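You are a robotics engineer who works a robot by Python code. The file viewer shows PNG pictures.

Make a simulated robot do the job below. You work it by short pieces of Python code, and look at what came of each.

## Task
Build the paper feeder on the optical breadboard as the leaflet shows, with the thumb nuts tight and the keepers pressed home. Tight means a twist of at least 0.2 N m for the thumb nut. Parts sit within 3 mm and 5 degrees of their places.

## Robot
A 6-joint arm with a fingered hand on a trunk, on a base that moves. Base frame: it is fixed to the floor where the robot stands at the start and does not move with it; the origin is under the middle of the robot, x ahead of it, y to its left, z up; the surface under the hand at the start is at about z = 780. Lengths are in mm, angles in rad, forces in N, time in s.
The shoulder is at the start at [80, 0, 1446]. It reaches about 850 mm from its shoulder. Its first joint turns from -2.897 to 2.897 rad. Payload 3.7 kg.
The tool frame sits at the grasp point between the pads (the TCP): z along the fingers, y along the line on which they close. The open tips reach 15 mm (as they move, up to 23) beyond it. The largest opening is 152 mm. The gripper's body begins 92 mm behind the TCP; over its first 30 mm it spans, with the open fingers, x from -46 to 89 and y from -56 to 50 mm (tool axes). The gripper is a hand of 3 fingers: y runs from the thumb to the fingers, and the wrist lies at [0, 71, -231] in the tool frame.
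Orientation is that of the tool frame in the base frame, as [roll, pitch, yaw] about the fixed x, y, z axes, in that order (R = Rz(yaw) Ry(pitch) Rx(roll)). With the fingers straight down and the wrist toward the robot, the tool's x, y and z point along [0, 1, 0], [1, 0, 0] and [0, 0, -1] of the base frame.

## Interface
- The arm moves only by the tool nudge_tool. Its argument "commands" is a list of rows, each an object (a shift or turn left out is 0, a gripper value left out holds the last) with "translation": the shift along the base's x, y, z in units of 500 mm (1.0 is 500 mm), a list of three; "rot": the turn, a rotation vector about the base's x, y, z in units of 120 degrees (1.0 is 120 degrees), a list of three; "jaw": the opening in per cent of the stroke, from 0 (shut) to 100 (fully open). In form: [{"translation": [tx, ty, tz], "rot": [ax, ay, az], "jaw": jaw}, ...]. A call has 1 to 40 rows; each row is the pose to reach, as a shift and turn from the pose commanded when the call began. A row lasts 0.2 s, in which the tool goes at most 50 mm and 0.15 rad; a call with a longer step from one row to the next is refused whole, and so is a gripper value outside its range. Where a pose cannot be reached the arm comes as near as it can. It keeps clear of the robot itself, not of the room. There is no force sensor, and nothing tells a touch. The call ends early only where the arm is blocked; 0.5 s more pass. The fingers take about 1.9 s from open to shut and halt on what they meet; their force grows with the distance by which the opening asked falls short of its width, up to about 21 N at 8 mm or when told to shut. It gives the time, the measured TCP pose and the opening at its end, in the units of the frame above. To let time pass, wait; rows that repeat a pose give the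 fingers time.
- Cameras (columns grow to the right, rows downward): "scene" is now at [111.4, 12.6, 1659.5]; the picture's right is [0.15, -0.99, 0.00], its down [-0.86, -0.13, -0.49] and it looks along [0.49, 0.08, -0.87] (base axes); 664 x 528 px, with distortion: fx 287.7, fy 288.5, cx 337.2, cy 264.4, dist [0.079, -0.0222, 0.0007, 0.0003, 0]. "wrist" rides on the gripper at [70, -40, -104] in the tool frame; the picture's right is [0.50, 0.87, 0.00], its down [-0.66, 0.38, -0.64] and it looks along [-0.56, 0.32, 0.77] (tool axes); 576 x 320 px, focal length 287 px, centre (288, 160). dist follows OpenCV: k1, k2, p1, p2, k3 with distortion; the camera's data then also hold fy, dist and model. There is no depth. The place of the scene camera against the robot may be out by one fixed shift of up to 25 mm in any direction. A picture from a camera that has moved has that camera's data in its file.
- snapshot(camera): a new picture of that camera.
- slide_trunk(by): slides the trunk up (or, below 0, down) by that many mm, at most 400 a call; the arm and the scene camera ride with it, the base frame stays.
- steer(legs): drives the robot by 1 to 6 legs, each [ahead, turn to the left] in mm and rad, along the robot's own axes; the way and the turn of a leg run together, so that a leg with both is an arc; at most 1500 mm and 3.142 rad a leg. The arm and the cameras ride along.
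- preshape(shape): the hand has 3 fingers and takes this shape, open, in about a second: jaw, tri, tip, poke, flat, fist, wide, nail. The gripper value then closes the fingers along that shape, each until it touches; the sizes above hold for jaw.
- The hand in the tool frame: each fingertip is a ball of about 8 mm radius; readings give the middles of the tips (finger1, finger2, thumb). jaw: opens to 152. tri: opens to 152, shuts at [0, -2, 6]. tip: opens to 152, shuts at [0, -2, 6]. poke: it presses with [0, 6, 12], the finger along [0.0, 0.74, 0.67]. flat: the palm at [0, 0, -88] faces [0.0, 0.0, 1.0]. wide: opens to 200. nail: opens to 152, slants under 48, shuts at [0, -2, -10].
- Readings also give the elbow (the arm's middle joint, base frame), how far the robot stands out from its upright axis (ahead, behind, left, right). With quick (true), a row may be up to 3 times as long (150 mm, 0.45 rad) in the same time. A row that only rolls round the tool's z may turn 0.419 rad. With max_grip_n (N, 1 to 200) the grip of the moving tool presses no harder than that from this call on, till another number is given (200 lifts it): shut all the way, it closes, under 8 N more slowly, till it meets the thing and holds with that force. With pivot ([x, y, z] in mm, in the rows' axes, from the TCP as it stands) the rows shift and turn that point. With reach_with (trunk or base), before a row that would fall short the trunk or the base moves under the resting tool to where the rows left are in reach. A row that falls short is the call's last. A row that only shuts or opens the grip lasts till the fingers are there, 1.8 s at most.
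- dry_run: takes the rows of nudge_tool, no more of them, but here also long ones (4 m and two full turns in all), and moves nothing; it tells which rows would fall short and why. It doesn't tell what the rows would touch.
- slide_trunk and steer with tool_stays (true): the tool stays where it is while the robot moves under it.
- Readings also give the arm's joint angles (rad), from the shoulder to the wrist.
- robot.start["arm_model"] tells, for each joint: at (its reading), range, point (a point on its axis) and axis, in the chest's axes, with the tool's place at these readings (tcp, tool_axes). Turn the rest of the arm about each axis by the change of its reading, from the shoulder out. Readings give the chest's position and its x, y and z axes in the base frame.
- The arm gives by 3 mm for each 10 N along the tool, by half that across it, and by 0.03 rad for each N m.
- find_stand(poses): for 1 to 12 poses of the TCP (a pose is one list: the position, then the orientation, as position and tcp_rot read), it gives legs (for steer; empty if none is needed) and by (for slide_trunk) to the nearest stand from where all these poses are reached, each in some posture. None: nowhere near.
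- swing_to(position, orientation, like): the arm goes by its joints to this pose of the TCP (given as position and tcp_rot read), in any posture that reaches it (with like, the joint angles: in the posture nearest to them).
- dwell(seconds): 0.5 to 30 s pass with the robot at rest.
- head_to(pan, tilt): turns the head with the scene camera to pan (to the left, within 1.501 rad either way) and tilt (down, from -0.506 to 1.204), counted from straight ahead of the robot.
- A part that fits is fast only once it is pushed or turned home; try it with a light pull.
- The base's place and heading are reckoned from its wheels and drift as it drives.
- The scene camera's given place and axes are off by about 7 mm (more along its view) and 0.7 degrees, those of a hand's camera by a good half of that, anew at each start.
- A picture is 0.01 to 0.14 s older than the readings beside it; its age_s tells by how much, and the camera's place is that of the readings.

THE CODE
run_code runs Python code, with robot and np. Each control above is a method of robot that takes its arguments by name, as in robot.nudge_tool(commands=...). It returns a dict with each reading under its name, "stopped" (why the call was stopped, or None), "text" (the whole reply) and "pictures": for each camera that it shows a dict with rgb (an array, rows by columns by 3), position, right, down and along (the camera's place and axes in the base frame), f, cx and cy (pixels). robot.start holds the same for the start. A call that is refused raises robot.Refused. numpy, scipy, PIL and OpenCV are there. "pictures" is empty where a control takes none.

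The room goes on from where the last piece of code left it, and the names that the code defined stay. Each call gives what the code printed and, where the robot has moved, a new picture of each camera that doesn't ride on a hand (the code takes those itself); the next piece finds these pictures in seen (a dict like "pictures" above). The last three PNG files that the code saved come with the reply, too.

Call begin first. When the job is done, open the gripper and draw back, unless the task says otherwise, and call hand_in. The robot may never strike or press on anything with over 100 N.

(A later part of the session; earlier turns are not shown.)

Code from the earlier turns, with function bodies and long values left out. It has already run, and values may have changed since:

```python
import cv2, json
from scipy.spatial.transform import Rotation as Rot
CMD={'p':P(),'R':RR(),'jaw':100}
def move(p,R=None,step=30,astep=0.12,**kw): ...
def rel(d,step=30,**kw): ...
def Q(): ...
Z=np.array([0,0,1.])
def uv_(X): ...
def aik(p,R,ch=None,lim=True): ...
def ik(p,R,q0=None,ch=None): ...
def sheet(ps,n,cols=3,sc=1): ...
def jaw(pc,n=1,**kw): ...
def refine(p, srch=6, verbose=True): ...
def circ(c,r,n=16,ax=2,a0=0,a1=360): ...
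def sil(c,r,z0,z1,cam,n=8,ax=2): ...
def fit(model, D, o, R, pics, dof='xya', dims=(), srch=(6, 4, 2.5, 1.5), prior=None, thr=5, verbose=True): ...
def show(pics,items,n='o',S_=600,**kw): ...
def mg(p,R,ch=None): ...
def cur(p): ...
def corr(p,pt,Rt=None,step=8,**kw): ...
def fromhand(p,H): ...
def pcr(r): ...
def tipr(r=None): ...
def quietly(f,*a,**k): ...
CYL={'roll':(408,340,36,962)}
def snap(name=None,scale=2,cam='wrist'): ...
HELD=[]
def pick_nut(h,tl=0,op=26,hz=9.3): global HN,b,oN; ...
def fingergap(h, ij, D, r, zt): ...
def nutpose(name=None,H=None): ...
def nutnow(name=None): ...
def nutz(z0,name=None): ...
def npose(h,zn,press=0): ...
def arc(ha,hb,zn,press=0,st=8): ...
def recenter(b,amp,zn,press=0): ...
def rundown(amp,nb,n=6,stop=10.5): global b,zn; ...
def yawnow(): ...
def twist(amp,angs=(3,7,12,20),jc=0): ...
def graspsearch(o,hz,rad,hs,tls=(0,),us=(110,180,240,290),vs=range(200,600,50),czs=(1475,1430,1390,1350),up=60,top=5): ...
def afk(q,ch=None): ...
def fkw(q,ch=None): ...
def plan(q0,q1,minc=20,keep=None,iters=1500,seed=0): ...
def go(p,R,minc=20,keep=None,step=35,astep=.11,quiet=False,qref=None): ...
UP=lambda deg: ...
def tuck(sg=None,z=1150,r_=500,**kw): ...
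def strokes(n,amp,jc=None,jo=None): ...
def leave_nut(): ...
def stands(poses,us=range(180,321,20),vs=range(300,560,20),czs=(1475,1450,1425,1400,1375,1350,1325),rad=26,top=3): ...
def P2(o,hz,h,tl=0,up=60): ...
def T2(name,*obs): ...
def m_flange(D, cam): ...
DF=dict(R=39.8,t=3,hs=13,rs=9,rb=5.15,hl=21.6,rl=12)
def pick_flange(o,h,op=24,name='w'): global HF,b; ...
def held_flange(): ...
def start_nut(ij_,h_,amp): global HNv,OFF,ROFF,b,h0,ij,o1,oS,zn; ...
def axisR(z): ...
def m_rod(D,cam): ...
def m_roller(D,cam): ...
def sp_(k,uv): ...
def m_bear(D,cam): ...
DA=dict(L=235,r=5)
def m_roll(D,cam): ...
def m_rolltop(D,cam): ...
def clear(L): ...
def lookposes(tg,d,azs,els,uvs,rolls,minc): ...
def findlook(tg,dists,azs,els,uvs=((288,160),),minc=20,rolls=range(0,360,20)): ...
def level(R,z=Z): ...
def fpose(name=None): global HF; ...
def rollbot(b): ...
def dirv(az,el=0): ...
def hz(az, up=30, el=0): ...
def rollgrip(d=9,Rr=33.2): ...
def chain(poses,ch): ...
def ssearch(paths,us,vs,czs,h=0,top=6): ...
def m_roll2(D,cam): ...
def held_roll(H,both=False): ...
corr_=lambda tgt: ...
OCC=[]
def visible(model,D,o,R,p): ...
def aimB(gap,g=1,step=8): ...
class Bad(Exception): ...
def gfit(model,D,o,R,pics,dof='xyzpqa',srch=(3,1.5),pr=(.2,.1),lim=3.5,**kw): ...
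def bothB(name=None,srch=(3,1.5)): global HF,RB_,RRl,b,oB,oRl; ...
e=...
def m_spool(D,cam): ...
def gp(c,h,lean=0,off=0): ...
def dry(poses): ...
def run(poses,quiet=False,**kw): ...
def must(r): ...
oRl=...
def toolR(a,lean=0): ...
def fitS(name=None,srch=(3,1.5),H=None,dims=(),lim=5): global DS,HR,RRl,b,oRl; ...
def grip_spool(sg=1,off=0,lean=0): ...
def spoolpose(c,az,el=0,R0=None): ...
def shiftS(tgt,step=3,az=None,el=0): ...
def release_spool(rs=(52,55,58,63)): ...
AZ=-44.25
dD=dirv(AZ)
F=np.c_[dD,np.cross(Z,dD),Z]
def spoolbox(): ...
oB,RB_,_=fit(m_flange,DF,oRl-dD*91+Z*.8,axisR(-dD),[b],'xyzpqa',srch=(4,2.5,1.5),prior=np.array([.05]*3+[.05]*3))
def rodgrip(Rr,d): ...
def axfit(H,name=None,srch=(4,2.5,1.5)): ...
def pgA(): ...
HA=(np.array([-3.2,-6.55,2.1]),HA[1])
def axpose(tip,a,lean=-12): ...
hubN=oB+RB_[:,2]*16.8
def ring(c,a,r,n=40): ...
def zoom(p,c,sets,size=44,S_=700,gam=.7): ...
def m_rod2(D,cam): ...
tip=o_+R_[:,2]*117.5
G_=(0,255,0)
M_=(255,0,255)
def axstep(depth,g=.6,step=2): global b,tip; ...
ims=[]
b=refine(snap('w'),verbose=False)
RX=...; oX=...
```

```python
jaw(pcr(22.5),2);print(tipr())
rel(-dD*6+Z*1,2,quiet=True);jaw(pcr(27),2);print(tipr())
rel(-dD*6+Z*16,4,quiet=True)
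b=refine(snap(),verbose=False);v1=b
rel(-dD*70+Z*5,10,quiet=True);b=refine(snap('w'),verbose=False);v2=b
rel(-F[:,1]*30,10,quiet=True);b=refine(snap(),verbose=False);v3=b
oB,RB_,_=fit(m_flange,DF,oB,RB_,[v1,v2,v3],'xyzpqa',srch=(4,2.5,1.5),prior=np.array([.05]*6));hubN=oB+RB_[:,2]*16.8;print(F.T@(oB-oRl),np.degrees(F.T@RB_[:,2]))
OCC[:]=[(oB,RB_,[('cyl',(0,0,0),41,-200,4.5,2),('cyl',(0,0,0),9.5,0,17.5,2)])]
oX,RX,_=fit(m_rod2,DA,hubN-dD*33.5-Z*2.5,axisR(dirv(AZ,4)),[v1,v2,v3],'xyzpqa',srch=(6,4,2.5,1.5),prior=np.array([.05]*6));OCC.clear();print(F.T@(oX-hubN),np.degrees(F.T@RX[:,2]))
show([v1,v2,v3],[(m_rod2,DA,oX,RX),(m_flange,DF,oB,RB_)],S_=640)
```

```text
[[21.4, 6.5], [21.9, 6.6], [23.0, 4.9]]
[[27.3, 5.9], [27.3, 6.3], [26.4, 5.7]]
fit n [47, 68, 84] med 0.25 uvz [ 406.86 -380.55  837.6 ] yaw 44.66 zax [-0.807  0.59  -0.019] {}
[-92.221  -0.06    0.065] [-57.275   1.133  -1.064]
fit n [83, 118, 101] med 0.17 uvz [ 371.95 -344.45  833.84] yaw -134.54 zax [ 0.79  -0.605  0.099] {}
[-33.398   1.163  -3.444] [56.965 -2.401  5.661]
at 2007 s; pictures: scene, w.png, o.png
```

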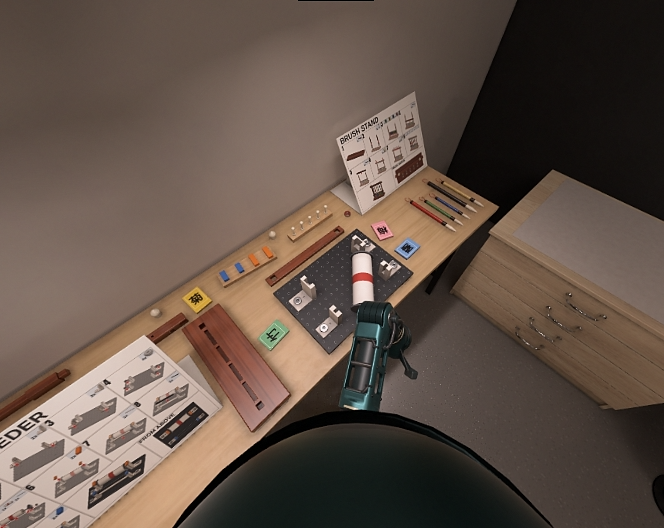

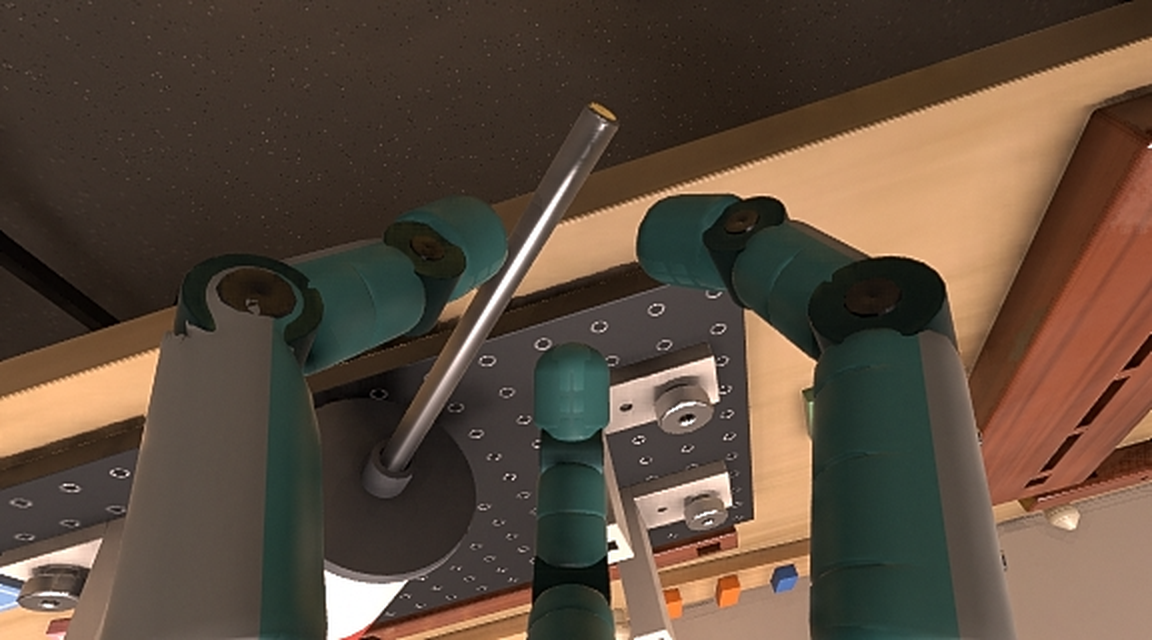

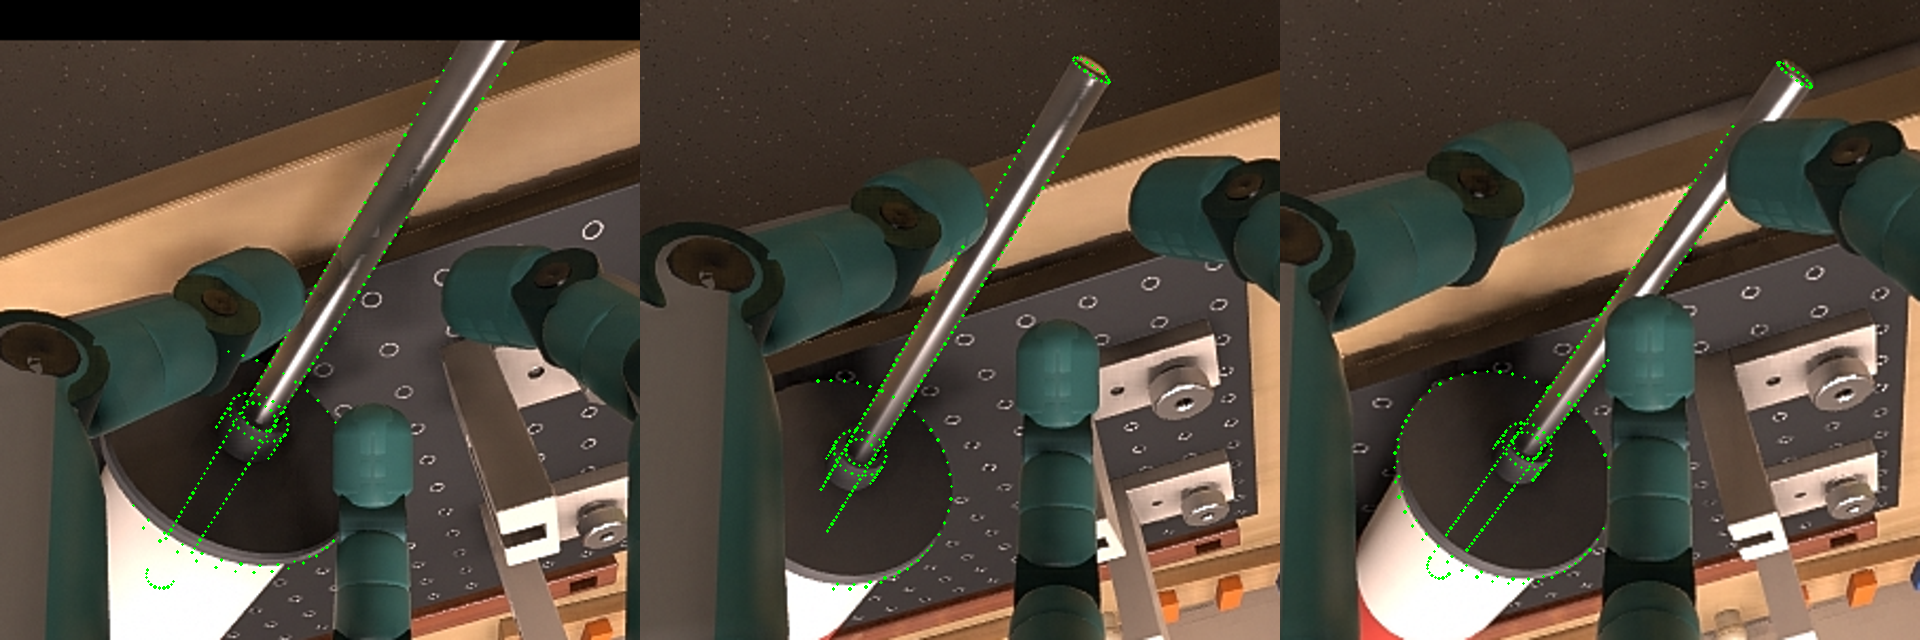

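```python
Rg=toolR(dirv(AZ-1.2,2),-12);gpnt=oX-RX[:,2]*99.5;cA=np.array([0,-5.5,3.0]);pg=gpnt-Rg@cA;print(mg(pg,Rg))
move(pg+Z*22,Rg,8,quiet=True);move(pg+Z*10,Rg,4,quiet=True);b=refine(snap(),verbose=False);corr(b,pg,Rg,3,quiet=True)
b=refine(snap(),verbose=False);print(F.T@(cur(b)[0]-pg))
for r_ in(21,18,15,12,9): jaw(pcr(r_),2)
print(tipr())
def axmeas(o0,a0,name=None,srch=(4,2.5,1.5)):
    global b,oX,RX
    b=refine(snap(name),verbose=False);OCC[:]=[(oB,RB_,[('cyl',(0,0,0),41,-250,4.5,2),('cyl',(0,0,0),9.5,0,18.5,2)])]
    try: oX,RX=gfit(m_rod2,DA,o0,axisR(a0),[b],srch=srch,pr=(.1,.1),lim=5)
    finally: OCC.clear()
    a=RX[:,2];at=lambda s:F.T@(oX+a*((s-(oX-hubN)@dD)/(a@dD))-hubN)
    print('depth',round((oX-hubN)@dD+117.5,1),'at hub',at(0)[1:].round(2),'ang',np.degrees(F.T@a)[1:].round(2),'grip',(F.T@(cur(b)[0]+cur(b)[1]@[0,-6.55,2.1]-hubN)).round(2),'lag',(F.T@(cur(b)[0]-CMD['p'])).round(1))
axmeas(oX,RX[:,2],'w')
```

```text
0.52
[0.615 0.078 0.174]
[[6.7, 0.6], [7.7, 1.9], [17.1, 5.0]]
depth 82.9 at hub [-2.41  3.36] ang [-3.08  7.41] grip [-131.92    4.17  -12.62] lag [-0.2 -0.  -0.5]
at 2016 s; pictures: scene, w.png
```

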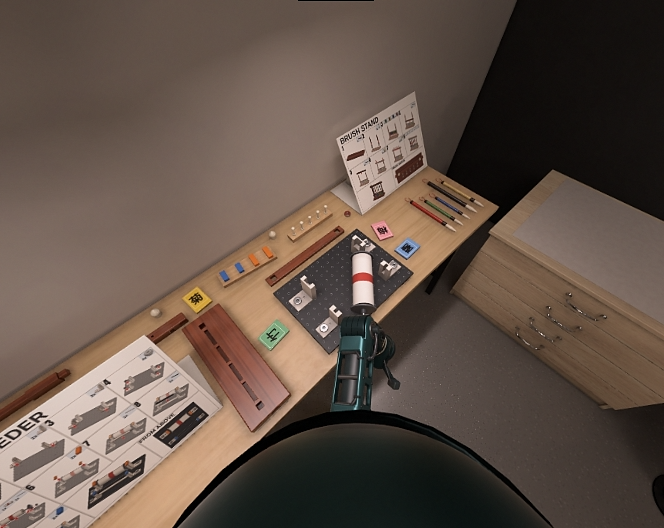

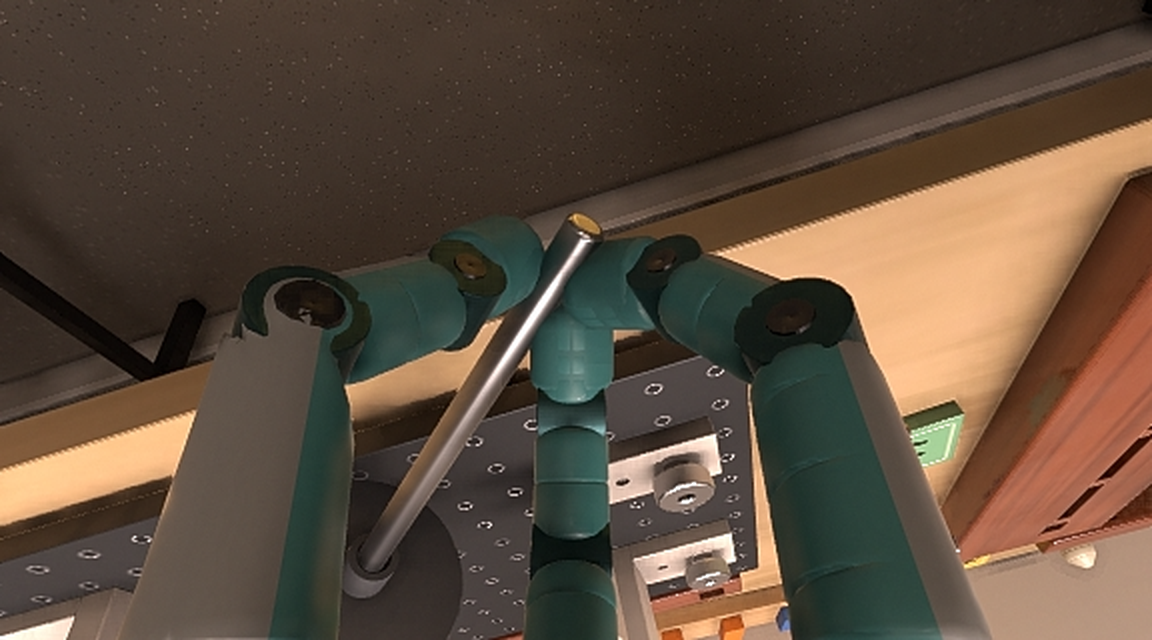

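```python
A0=oRl+Z*.4;hubN=A0-dD*108.3;GA=np.array([0,-6.55,2.1]);Rg=toolR(dD,-12)
def gripat(): b=refine(snap(),verbose=False);return b,F.T@(cur(b)[0]+cur(b)[1]@GA-hubN)
move(hubN-dD*131-Rg@GA,Rg,1.5,quiet=True)
def push_to(s,lat=0,up=0,g=.6,step=3):
    global b,e
    move(CMD['p']+dD*(-s-e[0])+g*(F[:,1]*(lat-e[1])+Z*(up-e[2])),None,step,quiet=True);b,e=gripat();lag=F.T@(cur(b)[0]-CMD['p']);print(s,e.round(2),'lag',lag.round(1));return lag
b,e=gripat();print(e)
for s in(120,100,80,62):
    lag=push_to(s,0,-.6)
    if lag[0]<-3.2: raise Bad('jam?')
b=refine(snap('w'),verbose=False)
oB,RB_,_=fit(m_flange,DF,A0-dD*91.3,axisR(-dD),[b],'xyzpqa',srch=(4,2.5,1.5),prior=np.array([.1]*6));print(F.T@(oB-A0),np.degrees(F.T@RB_[:,2]))
show([b],[(m_flange,DF,oB,RB_)],S_=800)
```

```text
[-130.953    0.415   -0.347]
120 [-120.62    0.48   -0.62] lag [-0.6  0.7 -0.5]
100 [-100.07   -0.08   -0.54] lag [-0.6  0.5 -0.4]
80 [-80.54  -0.47  -0.89] lag [-1.2  0.  -0.7]
62 [-60.39   0.34  -0.06] lag [ 0.4  0.5 -0.1]
fit n [55] med 0.09 uvz [ 405.72 -380.33  838.65] yaw 44.73 zax [-0.809  0.588 -0.018] {}
[-93.19   -0.701   0.722] [-57.278   1.022  -1.002]
at 2024 s; pictures: scene, w.png, o.png
```

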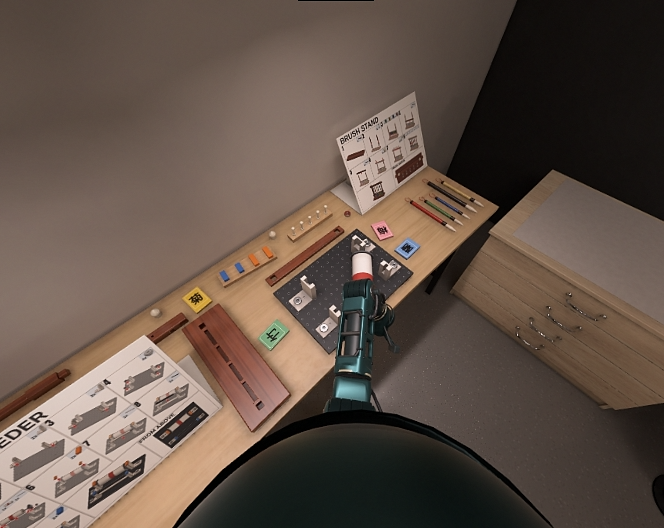

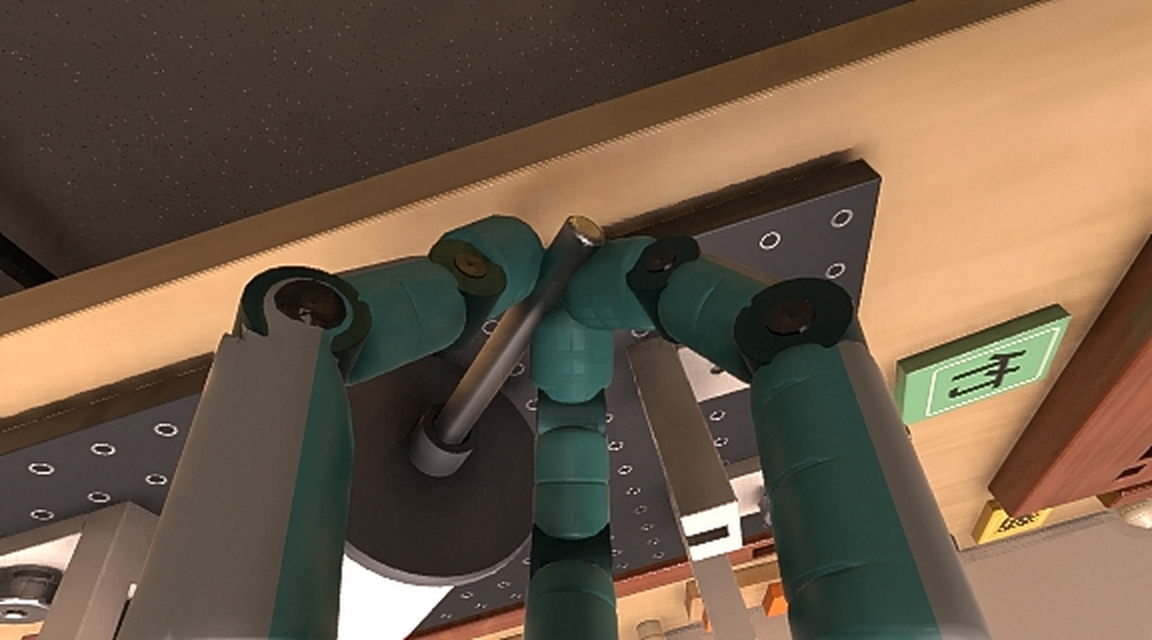

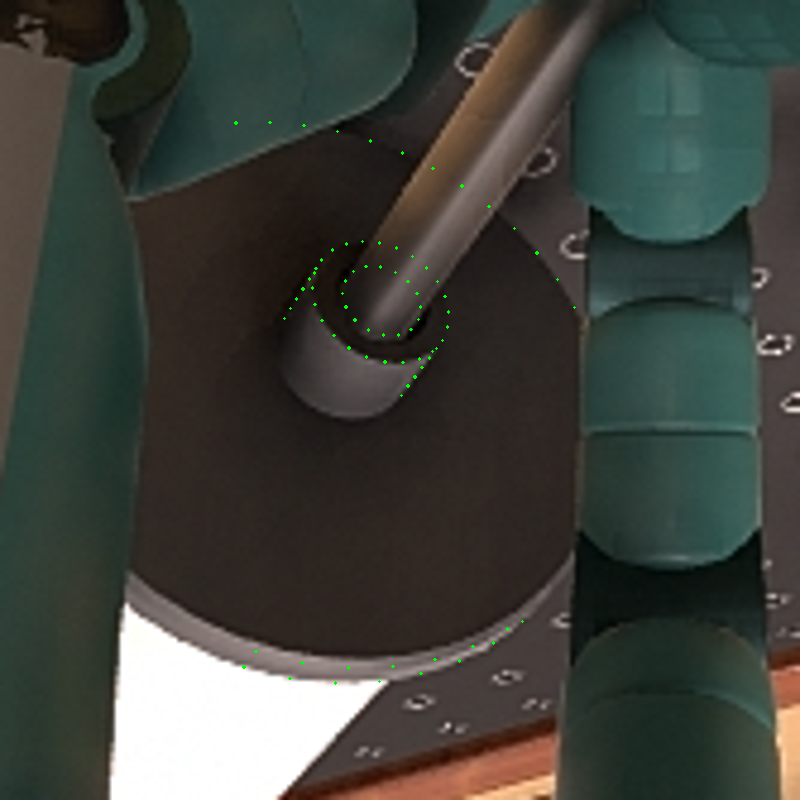

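```python
ims=[]
for s in(46,41,38,35,32,29):
    lag=push_to(s,0,-1.1,.6,1.5)
    ims.append(cv2.resize(b['rgb'][90:220,200:330],None,fx=4,fy=4,interpolation=cv2.INTER_CUBIC))
    if lag[0]<-3: print('blocked?');break
sheet(ims,'z',cols=3);snap('w');
```

```text
46 [-48.14  -0.29  -0.84] lag [-1.7  0.1 -0.2]
41 [-39.61   0.64  -1.22] lag [-0.3  0.9 -0.4]
38 [-38.06  -0.48  -0.46] lag [-0.4  0.1  0.2]
35 [-37.37  -0.12  -1.13] lag [-2.7  0.2 -0. ]
32 [-36.43  -0.08  -1.43] lag [-7.1  0.2 -0.4]
blocked?
at 2031 s; pictures: scene, z.png, w.png
```

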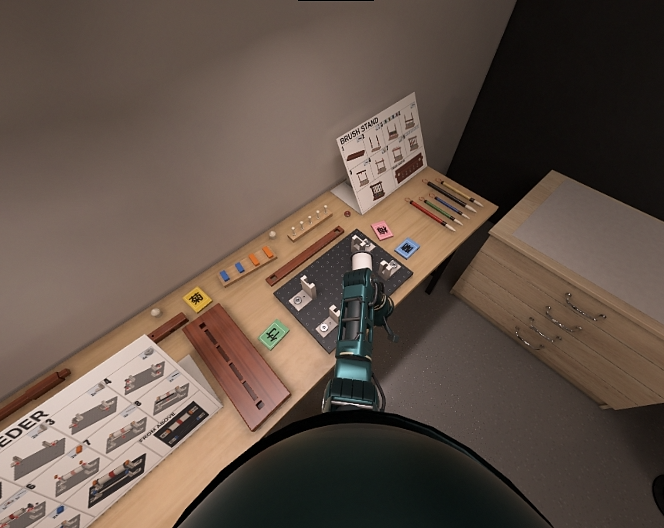

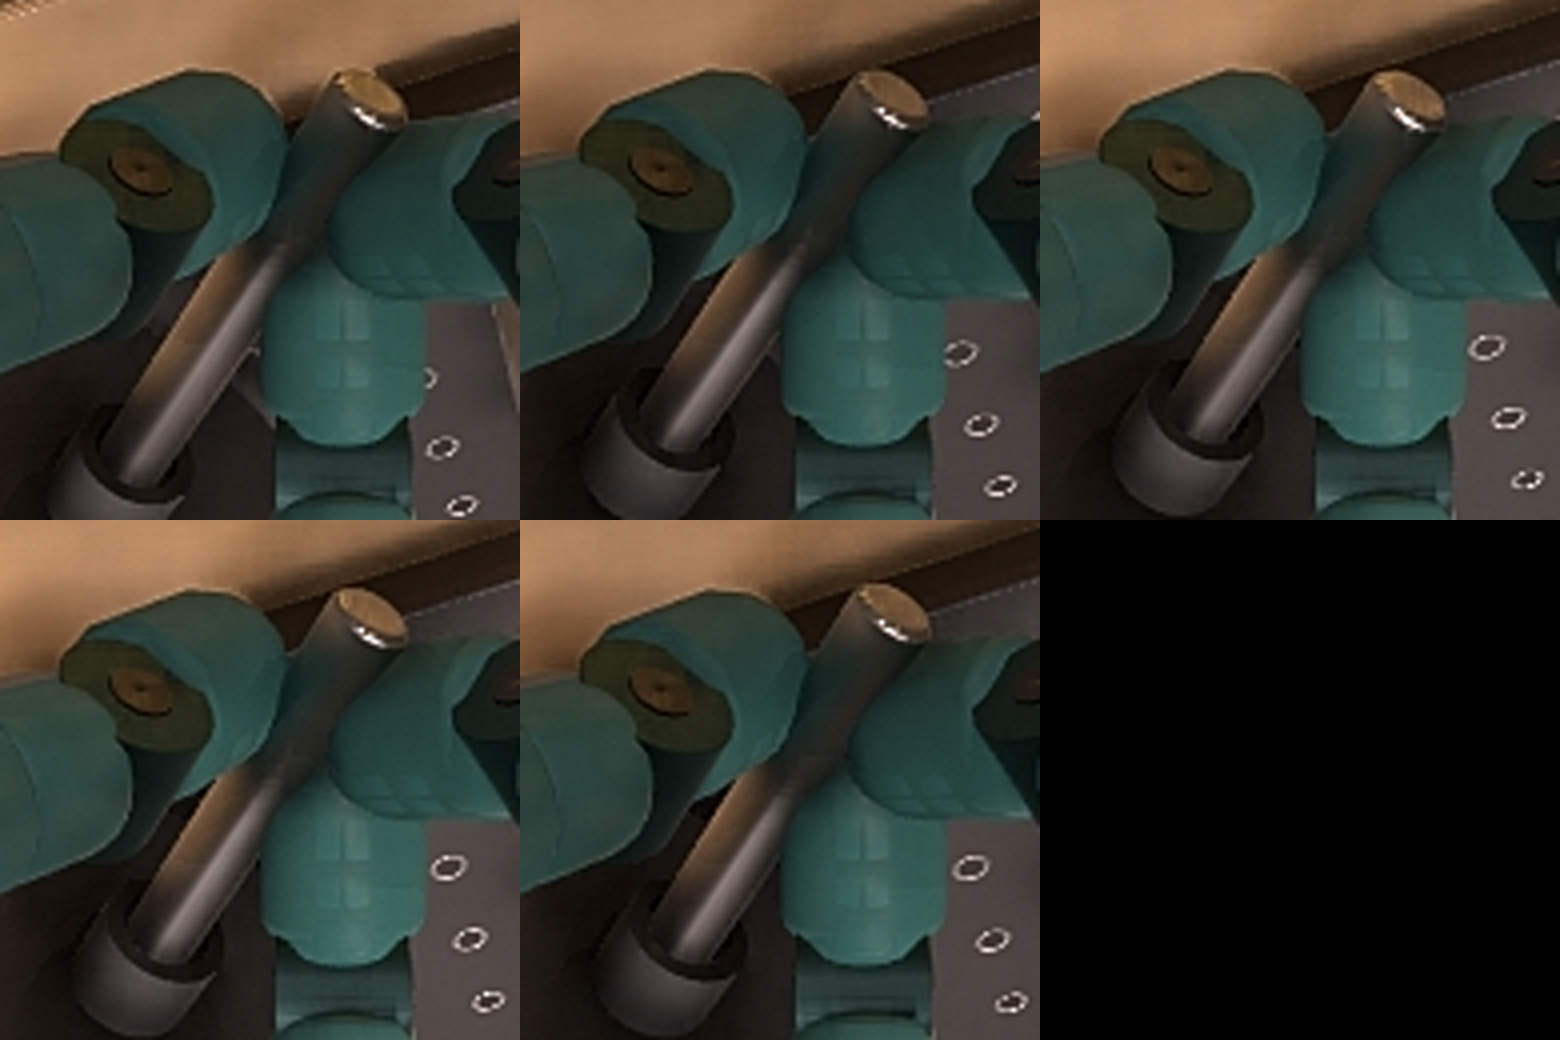

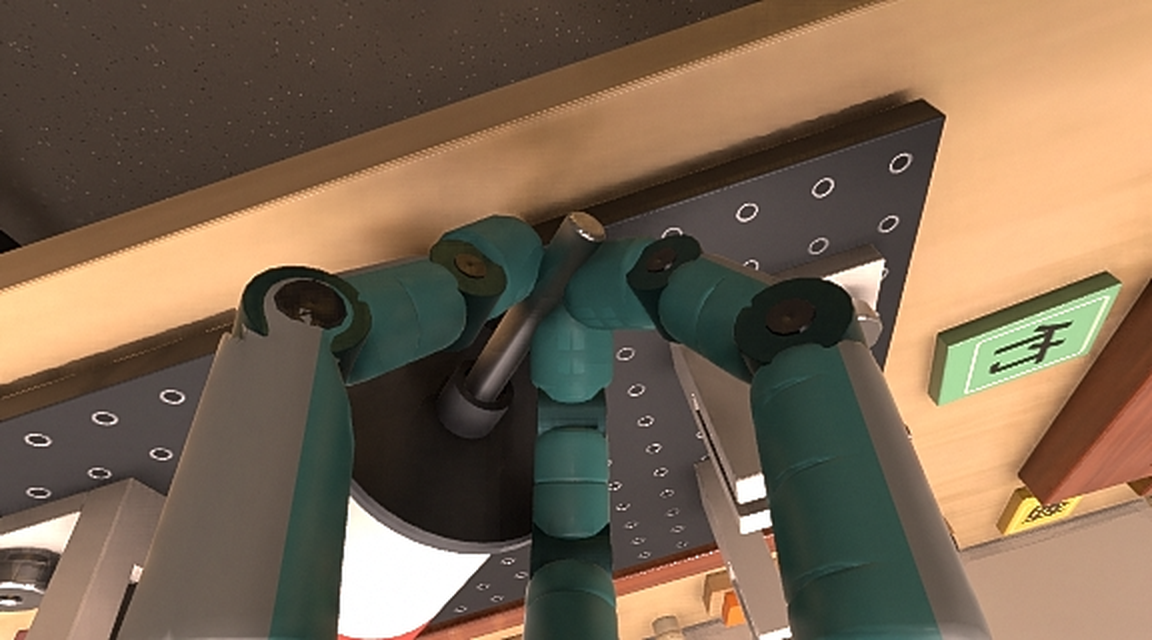

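```python
rel(-dD*13,2,quiet=True);b,e=gripat();print(e,F.T@(cur(b)[0]-CMD['p']))
def probe(lat,up):
    global b,e
    push_to(43,lat,up,.9,2);push_to(42,lat,up,.7,2);e0=e.copy()
    rel(dD*(-34-e[0]),1.5,quiet=True);b,e=gripat();lag=F.T@(cur(b)[0]-CMD['p']);print('  probe',lat,up,'->',e.round(2),'lag',lag.round(1))
    if e[0]>-35.6: return True
    rel(-dD*9,2,quiet=True);b,e=gripat();return False
for lat,up in((0,-2.3),(0,.2),(0,-3.5),(1.2,-1.6),(-1.2,-1.6)):
    if probe(lat,up): print('IN');break
```

```text
[-42.344  -0.057  -0.941] [-0.088  0.211  0.126]
43 [-43.53  -0.06  -2.46] lag [-0.6  0.2 -0.2]
42 [-42.98  -0.14  -2.07] lag [-1.6  0.   0.1]
  probe 0 -2.3 -> [-34.06  -0.07  -1.29] lag [-1.7  0.1  0.9]
IN
at 2035 s; pictures: scene
```

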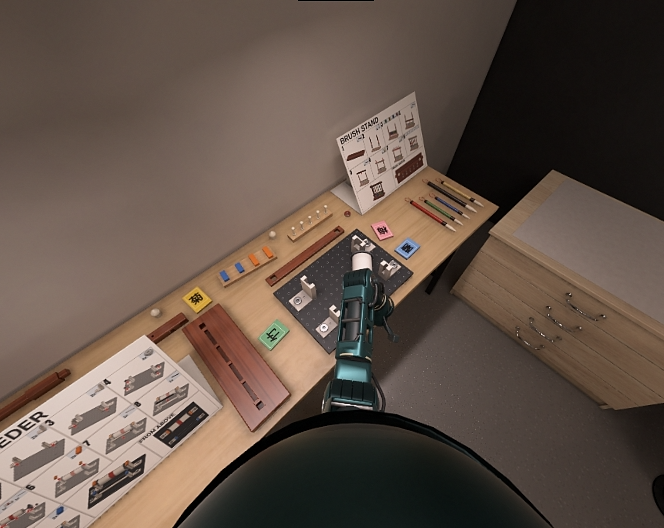

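```python
for s in(31,28.5):
    lag=push_to(s,0,-1.5,.5,1.5)
    if lag[0]<-3: print('blocked?');break
b=refine(snap('w'),verbose=False)
oB,RB_,_=fit(m_flange,DF,A0-dD*92,axisR(-dD),[b],'xyzpqa',srch=(4,2.5,1.5),prior=np.array([.1]*6));print(F.T@(oB-A0),np.degrees(F.T@RB_[:,2]))
```

```text
31 [-30.28  -0.06  -1.24] lag [-0.9  0.1  1. ]
28.5 [-29.    -0.09  -1.25] lag [-1.4  0.   1.2]
fit n [52] med 0.14 uvz [ 407.72 -381.79  837.73] yaw 45.29 zax [-0.813  0.581 -0.041] {}
[-90.742  -0.351  -0.199] [-57.245   0.536  -2.36 ]
at 2037 s; pictures: scene, w.png
```

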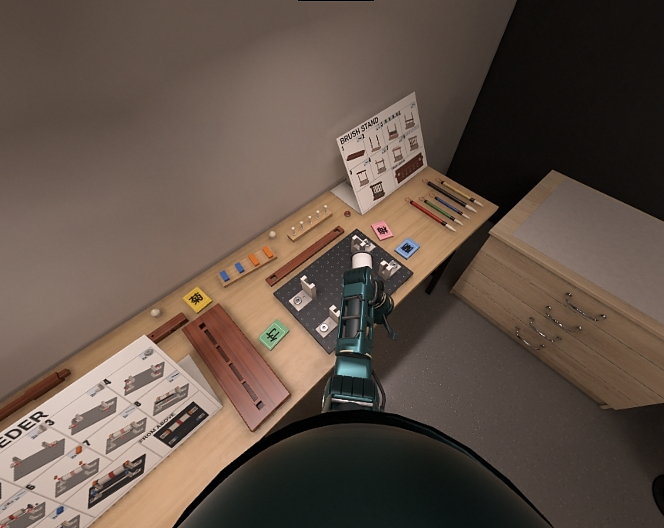

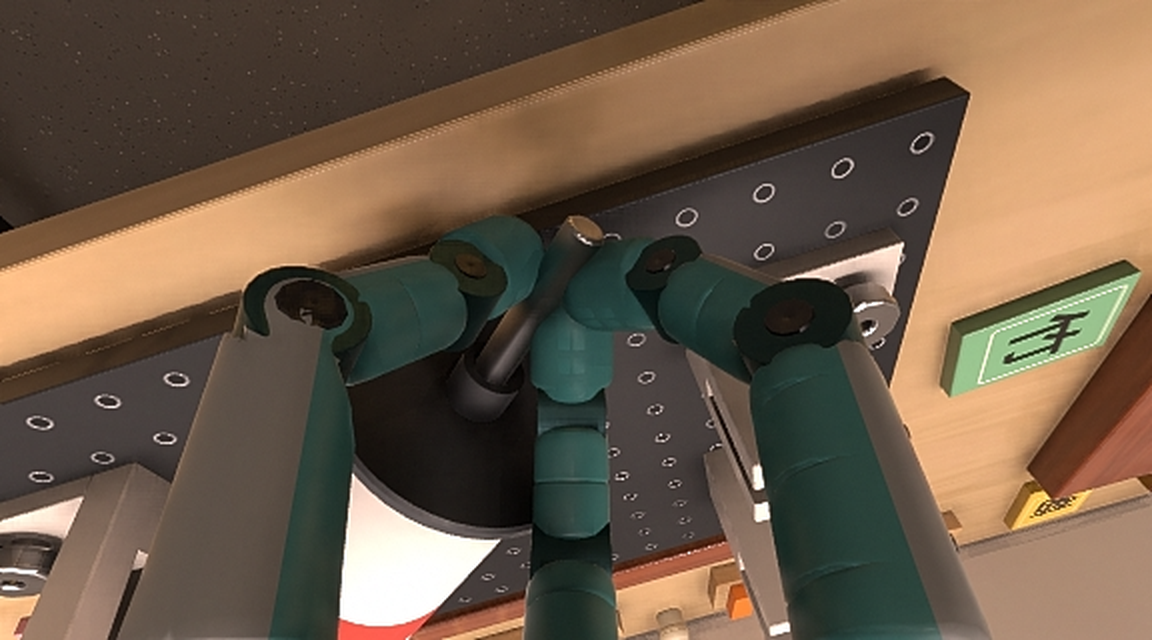

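```python
rel(-dD*3+Z*1.2,1.5,quiet=True)
for r_ in(14,18,22): jaw(pcr(r_),2)
print(tipr())
rel(-dD*4,2,quiet=True);jaw(pcr(25),2);rel(-dD*8+Z*18,4,quiet=True);rel(-dD*20+Z*30,10,quiet=True)
b=refine(snap('w'),verbose=False)
oB,RB_,_=fit(m_flange,DF,oB,RB_,[b],'xyzpqa',srch=(3,1.5),prior=np.array([.1]*6));print(F.T@(oB-A0),np.degrees(F.T@RB_[:,2]))
OCC[:]=[(oB,RB_,[('cyl',(0,0,0),41,-250,4.5,2),('cyl',(0,0,0),9.5,0,17.5,2)])]
oX,RX,_=fit(m_rod2,DA,hubN+dD*(117.5-48)-Z*.5,axisR(dD),[b],'xy',srch=(5,3,1.5),prior=np.array([.05]*6));OCC.clear();print('rear end',F.T@(oX-dD*117.5-hubN))
show([b],[(m_flange,DF,oB,RB_),(m_rod2,DA,oX,RX)],S_=800)
```

```text
[[21.9, 5.9], [23.2, 6.9], [21.6, 5.9]]
fit n [66] med 0.15 uvz [ 408.68 -381.09  836.32] yaw 45.12 zax [-0.813  0.582  0.003] {}
[-90.539   0.822  -1.612] [-57.292   0.606   0.166]
fit n [24] med 0.11 uvz [ 443.26 -415.43  837.43] yaw -134.25 zax [ 0.819 -0.574  0.   ] {}
rear end [-51.01    0.354  -0.5  ]
at 2045 s; pictures: scene, w.png, o.png
```

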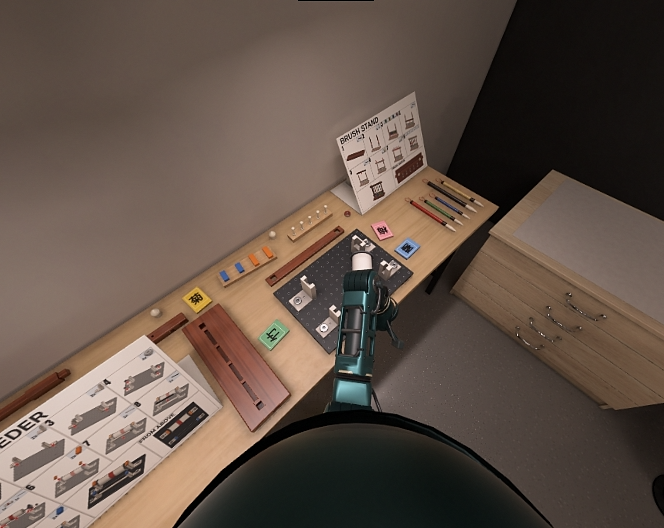

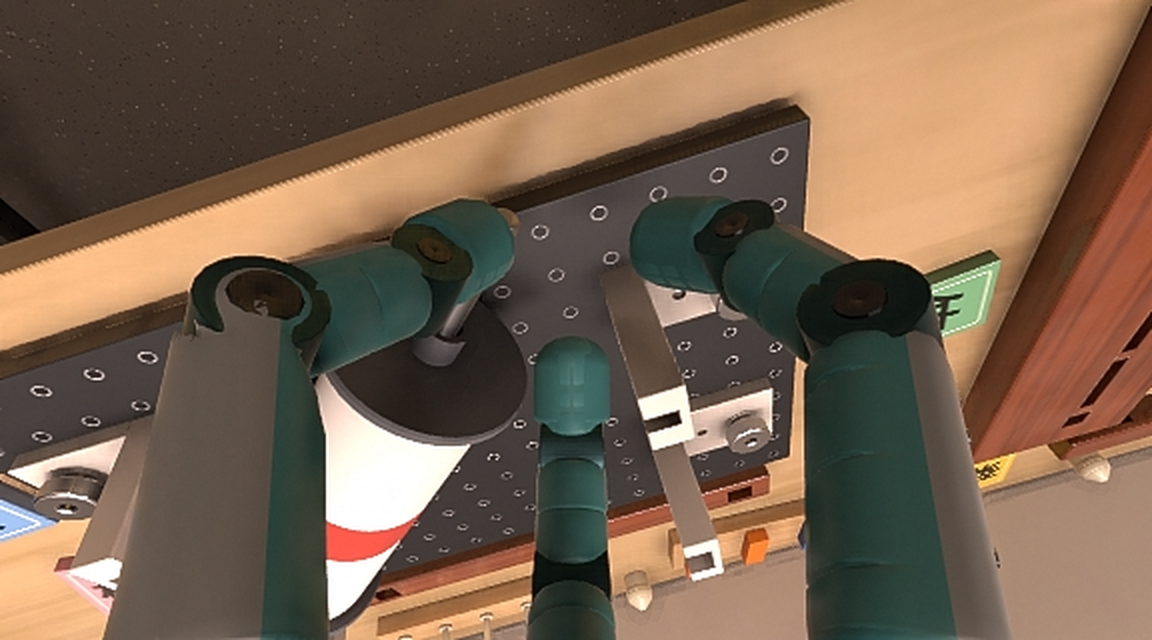

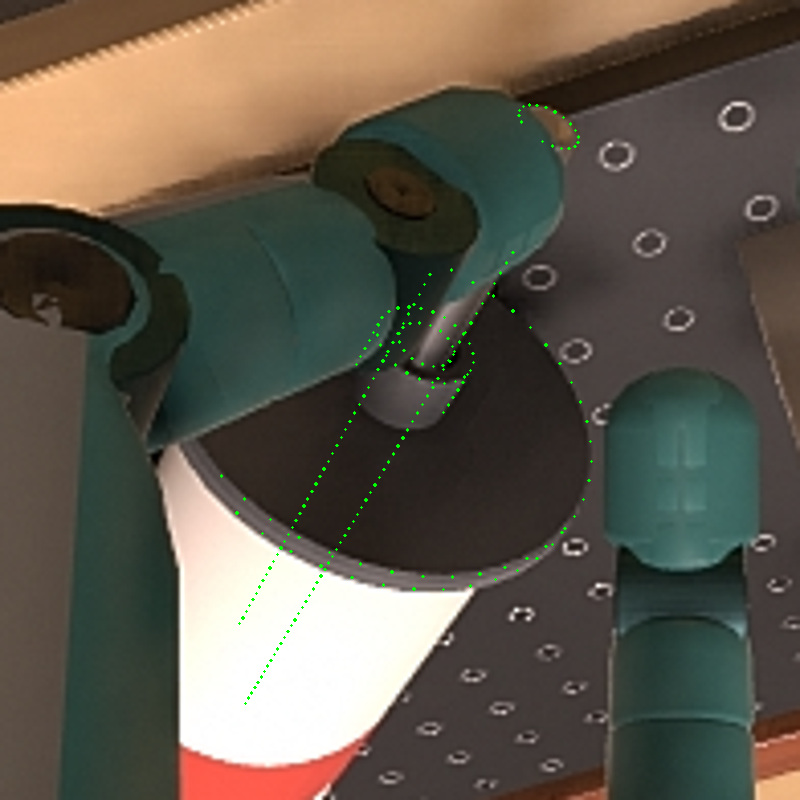

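```python
CYL['axle']=(*uv_(hubN-dD*30),28,844)
def plan_go(p,R,minc=20,keep=None,step=35,astep=.11):
    q0,e0=ik(CMD['p'],CMD['R']);bq=[q for q in aik(p,R) if q[5]<0]
    if not bq: print('no ik');return None
    qs=plan(q0,bq[0],minc,keep)
    if qs is None: print('no plan');return None
    out=[];last=(CMD['p'],CMD['R'])
    for a,b_ in zip(qs[:-1],qs[1:]):
        for t in np.linspace(0,1,int(np.abs(b_-a).max()/.01)+2)[1:]:
            d=afk(a+(b_-a)*t)
            if np.linalg.norm(d[0]-last[0])>step or Rot.from_matrix(d[1]@last[1].T).magnitude()>astep: out.append(d);last=d
    out.append((np.array(p,float),R));print(np.round(qs,2));return out
for up in(30,0):
    RH=hz(AZ,up);pH=hubN-dD*105
    pa=plan_go(pH,RH,20);print(len(pa),dry(pa[:38]+[(hubN-dD*30,RH)]))
```

```text
[[ 0.11  0.13  0.    1.63 -0.49 -1.69 -1.75]
 [ 0.11  0.13  0.    1.63 -0.49 -1.69 -1.75]
 [ 0.25  0.02  0.    1.7  -0.49 -1.68 -1.63]
 [ 0.35 -0.04  0.    1.75 -0.49 -1.67 -1.55]
 [ 0.63  0.01  0.    1.45 -0.01 -1.57 -1.53]
 [ 1.09  0.1   0.    0.94  0.82 -1.4  -1.48]
 [ 1.12  0.04  0.    0.79  1.07 -1.38 -1.42]
 [ 1.08 -0.06  0.    0.68  1.27 -1.39 -1.35]]
25 every row is in reach
fingertips at the last pose, as now bent (base frame): [[524.0, -148.0, 863.0], [519.0, -169.0, 825.0], [529.0, -126.0, 825.0]]
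no ik
Traceback (most recent call last):
  File "code189", line 15, in <module>
    pa=plan_go(pH,RH,20);print(len(pa),dry(pa[:38]+[(hubN-dD*30,RH)]))
                               ~~~^^^^
TypeError: object of type 'NoneType' has no len()
at 2045 s; pictures: scene
```

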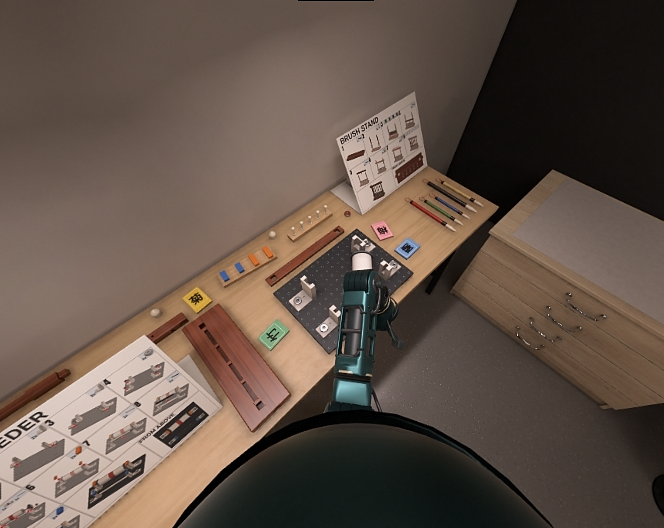

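```python
RH=hz(AZ,30);pH=hubN-dD*105
must(go(pH,RH,20))
b=snap('w');print(Q().round(2))
def m_endB(D,cam):
    # near flange (origin disc underside, +z outward) + axle stub + roll behind it
    t=3.8;h=16.8;p=h+D['p'];dz=D['dz']
    E=[circ((0,0,t),39.8,48),circ((0,0,0),39.8,48),circ((0,0,h),9,24)]+sil((0,0,0),9,t,h,cam,6)
    oc=[('cyl',(0,0,0),39.8,0,t,2),('cyl',(0,0,0),9,t,h,2),('cyl',(0,dz,0),5,h,p-.3,2)]
    E+=sil((0,dz,0),5,h+1,p-1,cam,max(4,int(D['n'])))+[circ((0,dz,p),4.4,20)]
    return E,oc
RE=axisR(-dD);print(RE[:,1])
DE=dict(p=51,dz=0.5*-RE[2,1],n=16)
oE,RE1,DE=fit(m_endB,DE,A0-dD*91.3,RE,[b],'xyz',dims=('p',),srch=(5,3,1.5));print(F.T@(oE-A0))
show([b],[(m_endB,DE,oE,RE1)],S_=800)
```

```text
t2052 uvz [ 321.2 -294.8  838.4] h -134.2 w 33.2 m 0.63 cz 1448  
[ 1.07 -0.06  0.    0.7   1.27 -1.38 -1.35]
[ 0. -0. -1.]
fit n [132] med 0.3 uvz [ 408.27 -381.09  838.2 ] yaw 45.75 zax [-0.819  0.574  0.   ] {'p': 49.03}
[-90.832   0.541   0.269]
at 2052 s; pictures: scene, w.png, o.png
```

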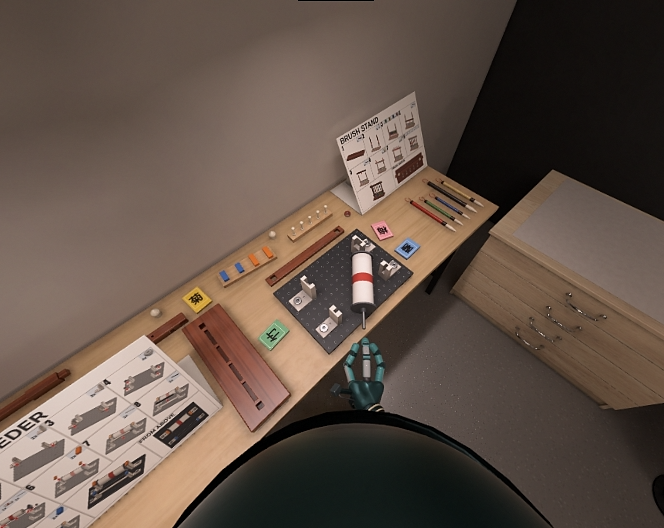

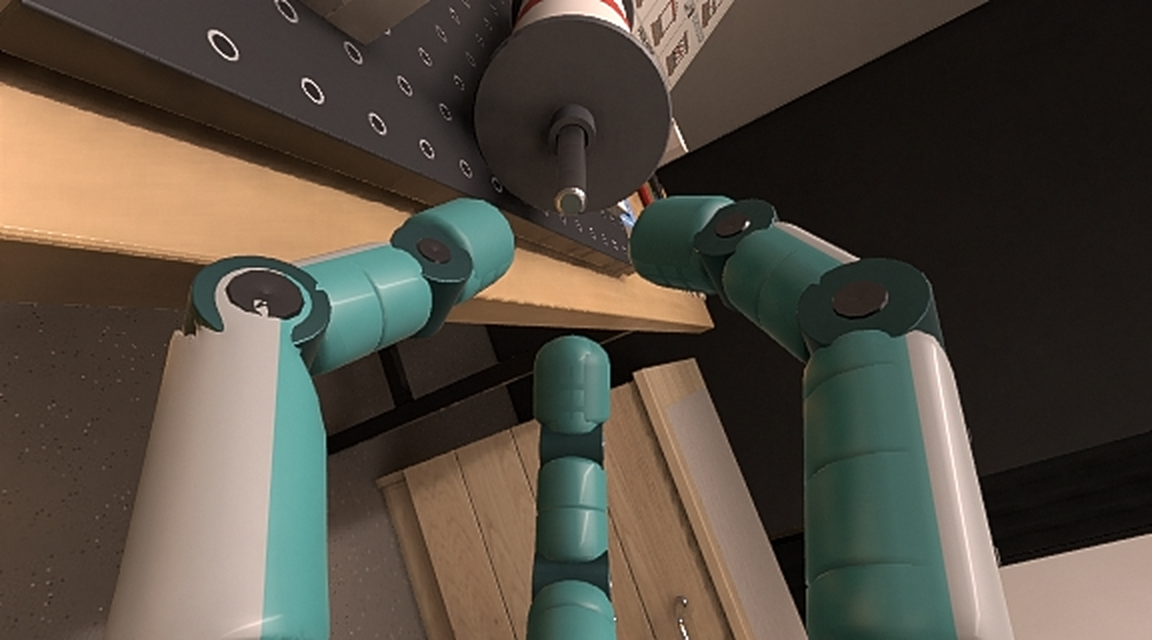

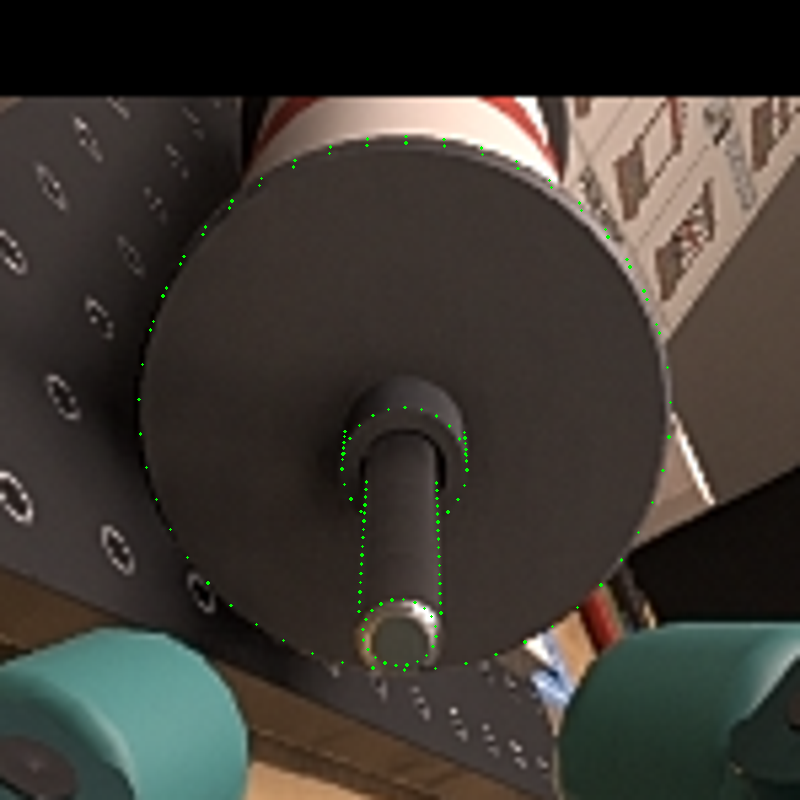

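```python
jaw(0,6);print(tipr())
endP=oE-dD*(16.8+DE['p'])-Z*.5;tgt=endP-dD*(13.2+4)
b=snap();corr(b,tgt,RH,6,quiet=True);b=snap();corr(b,tgt,None,3,quiet=True)
def endfit(p0,name=None):
    global b,oE,DE
    b=snap(name);DE=dict(DE,p=p0,n=max(4,p0/3));oE2,_,D2=quietly(fit,m_endB,DE,oE,RE,[b],'xyz',srch=(3,1.5),prior=np.array([.2]*6))
    if np.linalg.norm(oE2-oE)>4: raise Bad('jump')
    oE=oE2;return F.T@(b['tp']-(oE-dD*16.8))
for k in(8,16,24,29,32,34):
    move(CMD['p']+dD*(k-(0 if k==8 else k0)),None,2,quiet=True);k0=k
    e=endfit(max(20,49+4-k),'w');print(k,'tips to hub',(e+[13.2,0,0]).round(1),'lag',(F.T@(b['tp']-CMD['p'])).round(1),(F.T@(oE-A0)).round(1))
```

```text
[[5.1, 7.5], [6.8, 5.7], [6.4, 6.0]]
8 tips to hub [-47.1   2.2   0.7] lag [-1.3  1.2  0.4] [-89.    0.5  -0.3]
16 tips to hub [-37.    0.8  -0.2] lag [-2.2  0.6 -0.6] [-92.1   1.2  -0.5]
24 tips to hub [-31.4   2.3   1.3] lag [-1.5  1.   0.2] [-88.9   0.2  -1.1]
29 tips to hub [-25.4   2.3   1.9] lag [-0.1  1.4  1.3] [-88.5   0.5  -0.6]
32 tips to hub [-19.8   0.4   0.3] lag [-0.5  0.2 -0. ] [-91.5   1.2  -0.4]
34 tips to hub [-19.    0.3   0.2] lag [-2.   0.4 -0.1] [-91.8   1.5  -0.3]
at 2063 s; pictures: scene, w.png
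```

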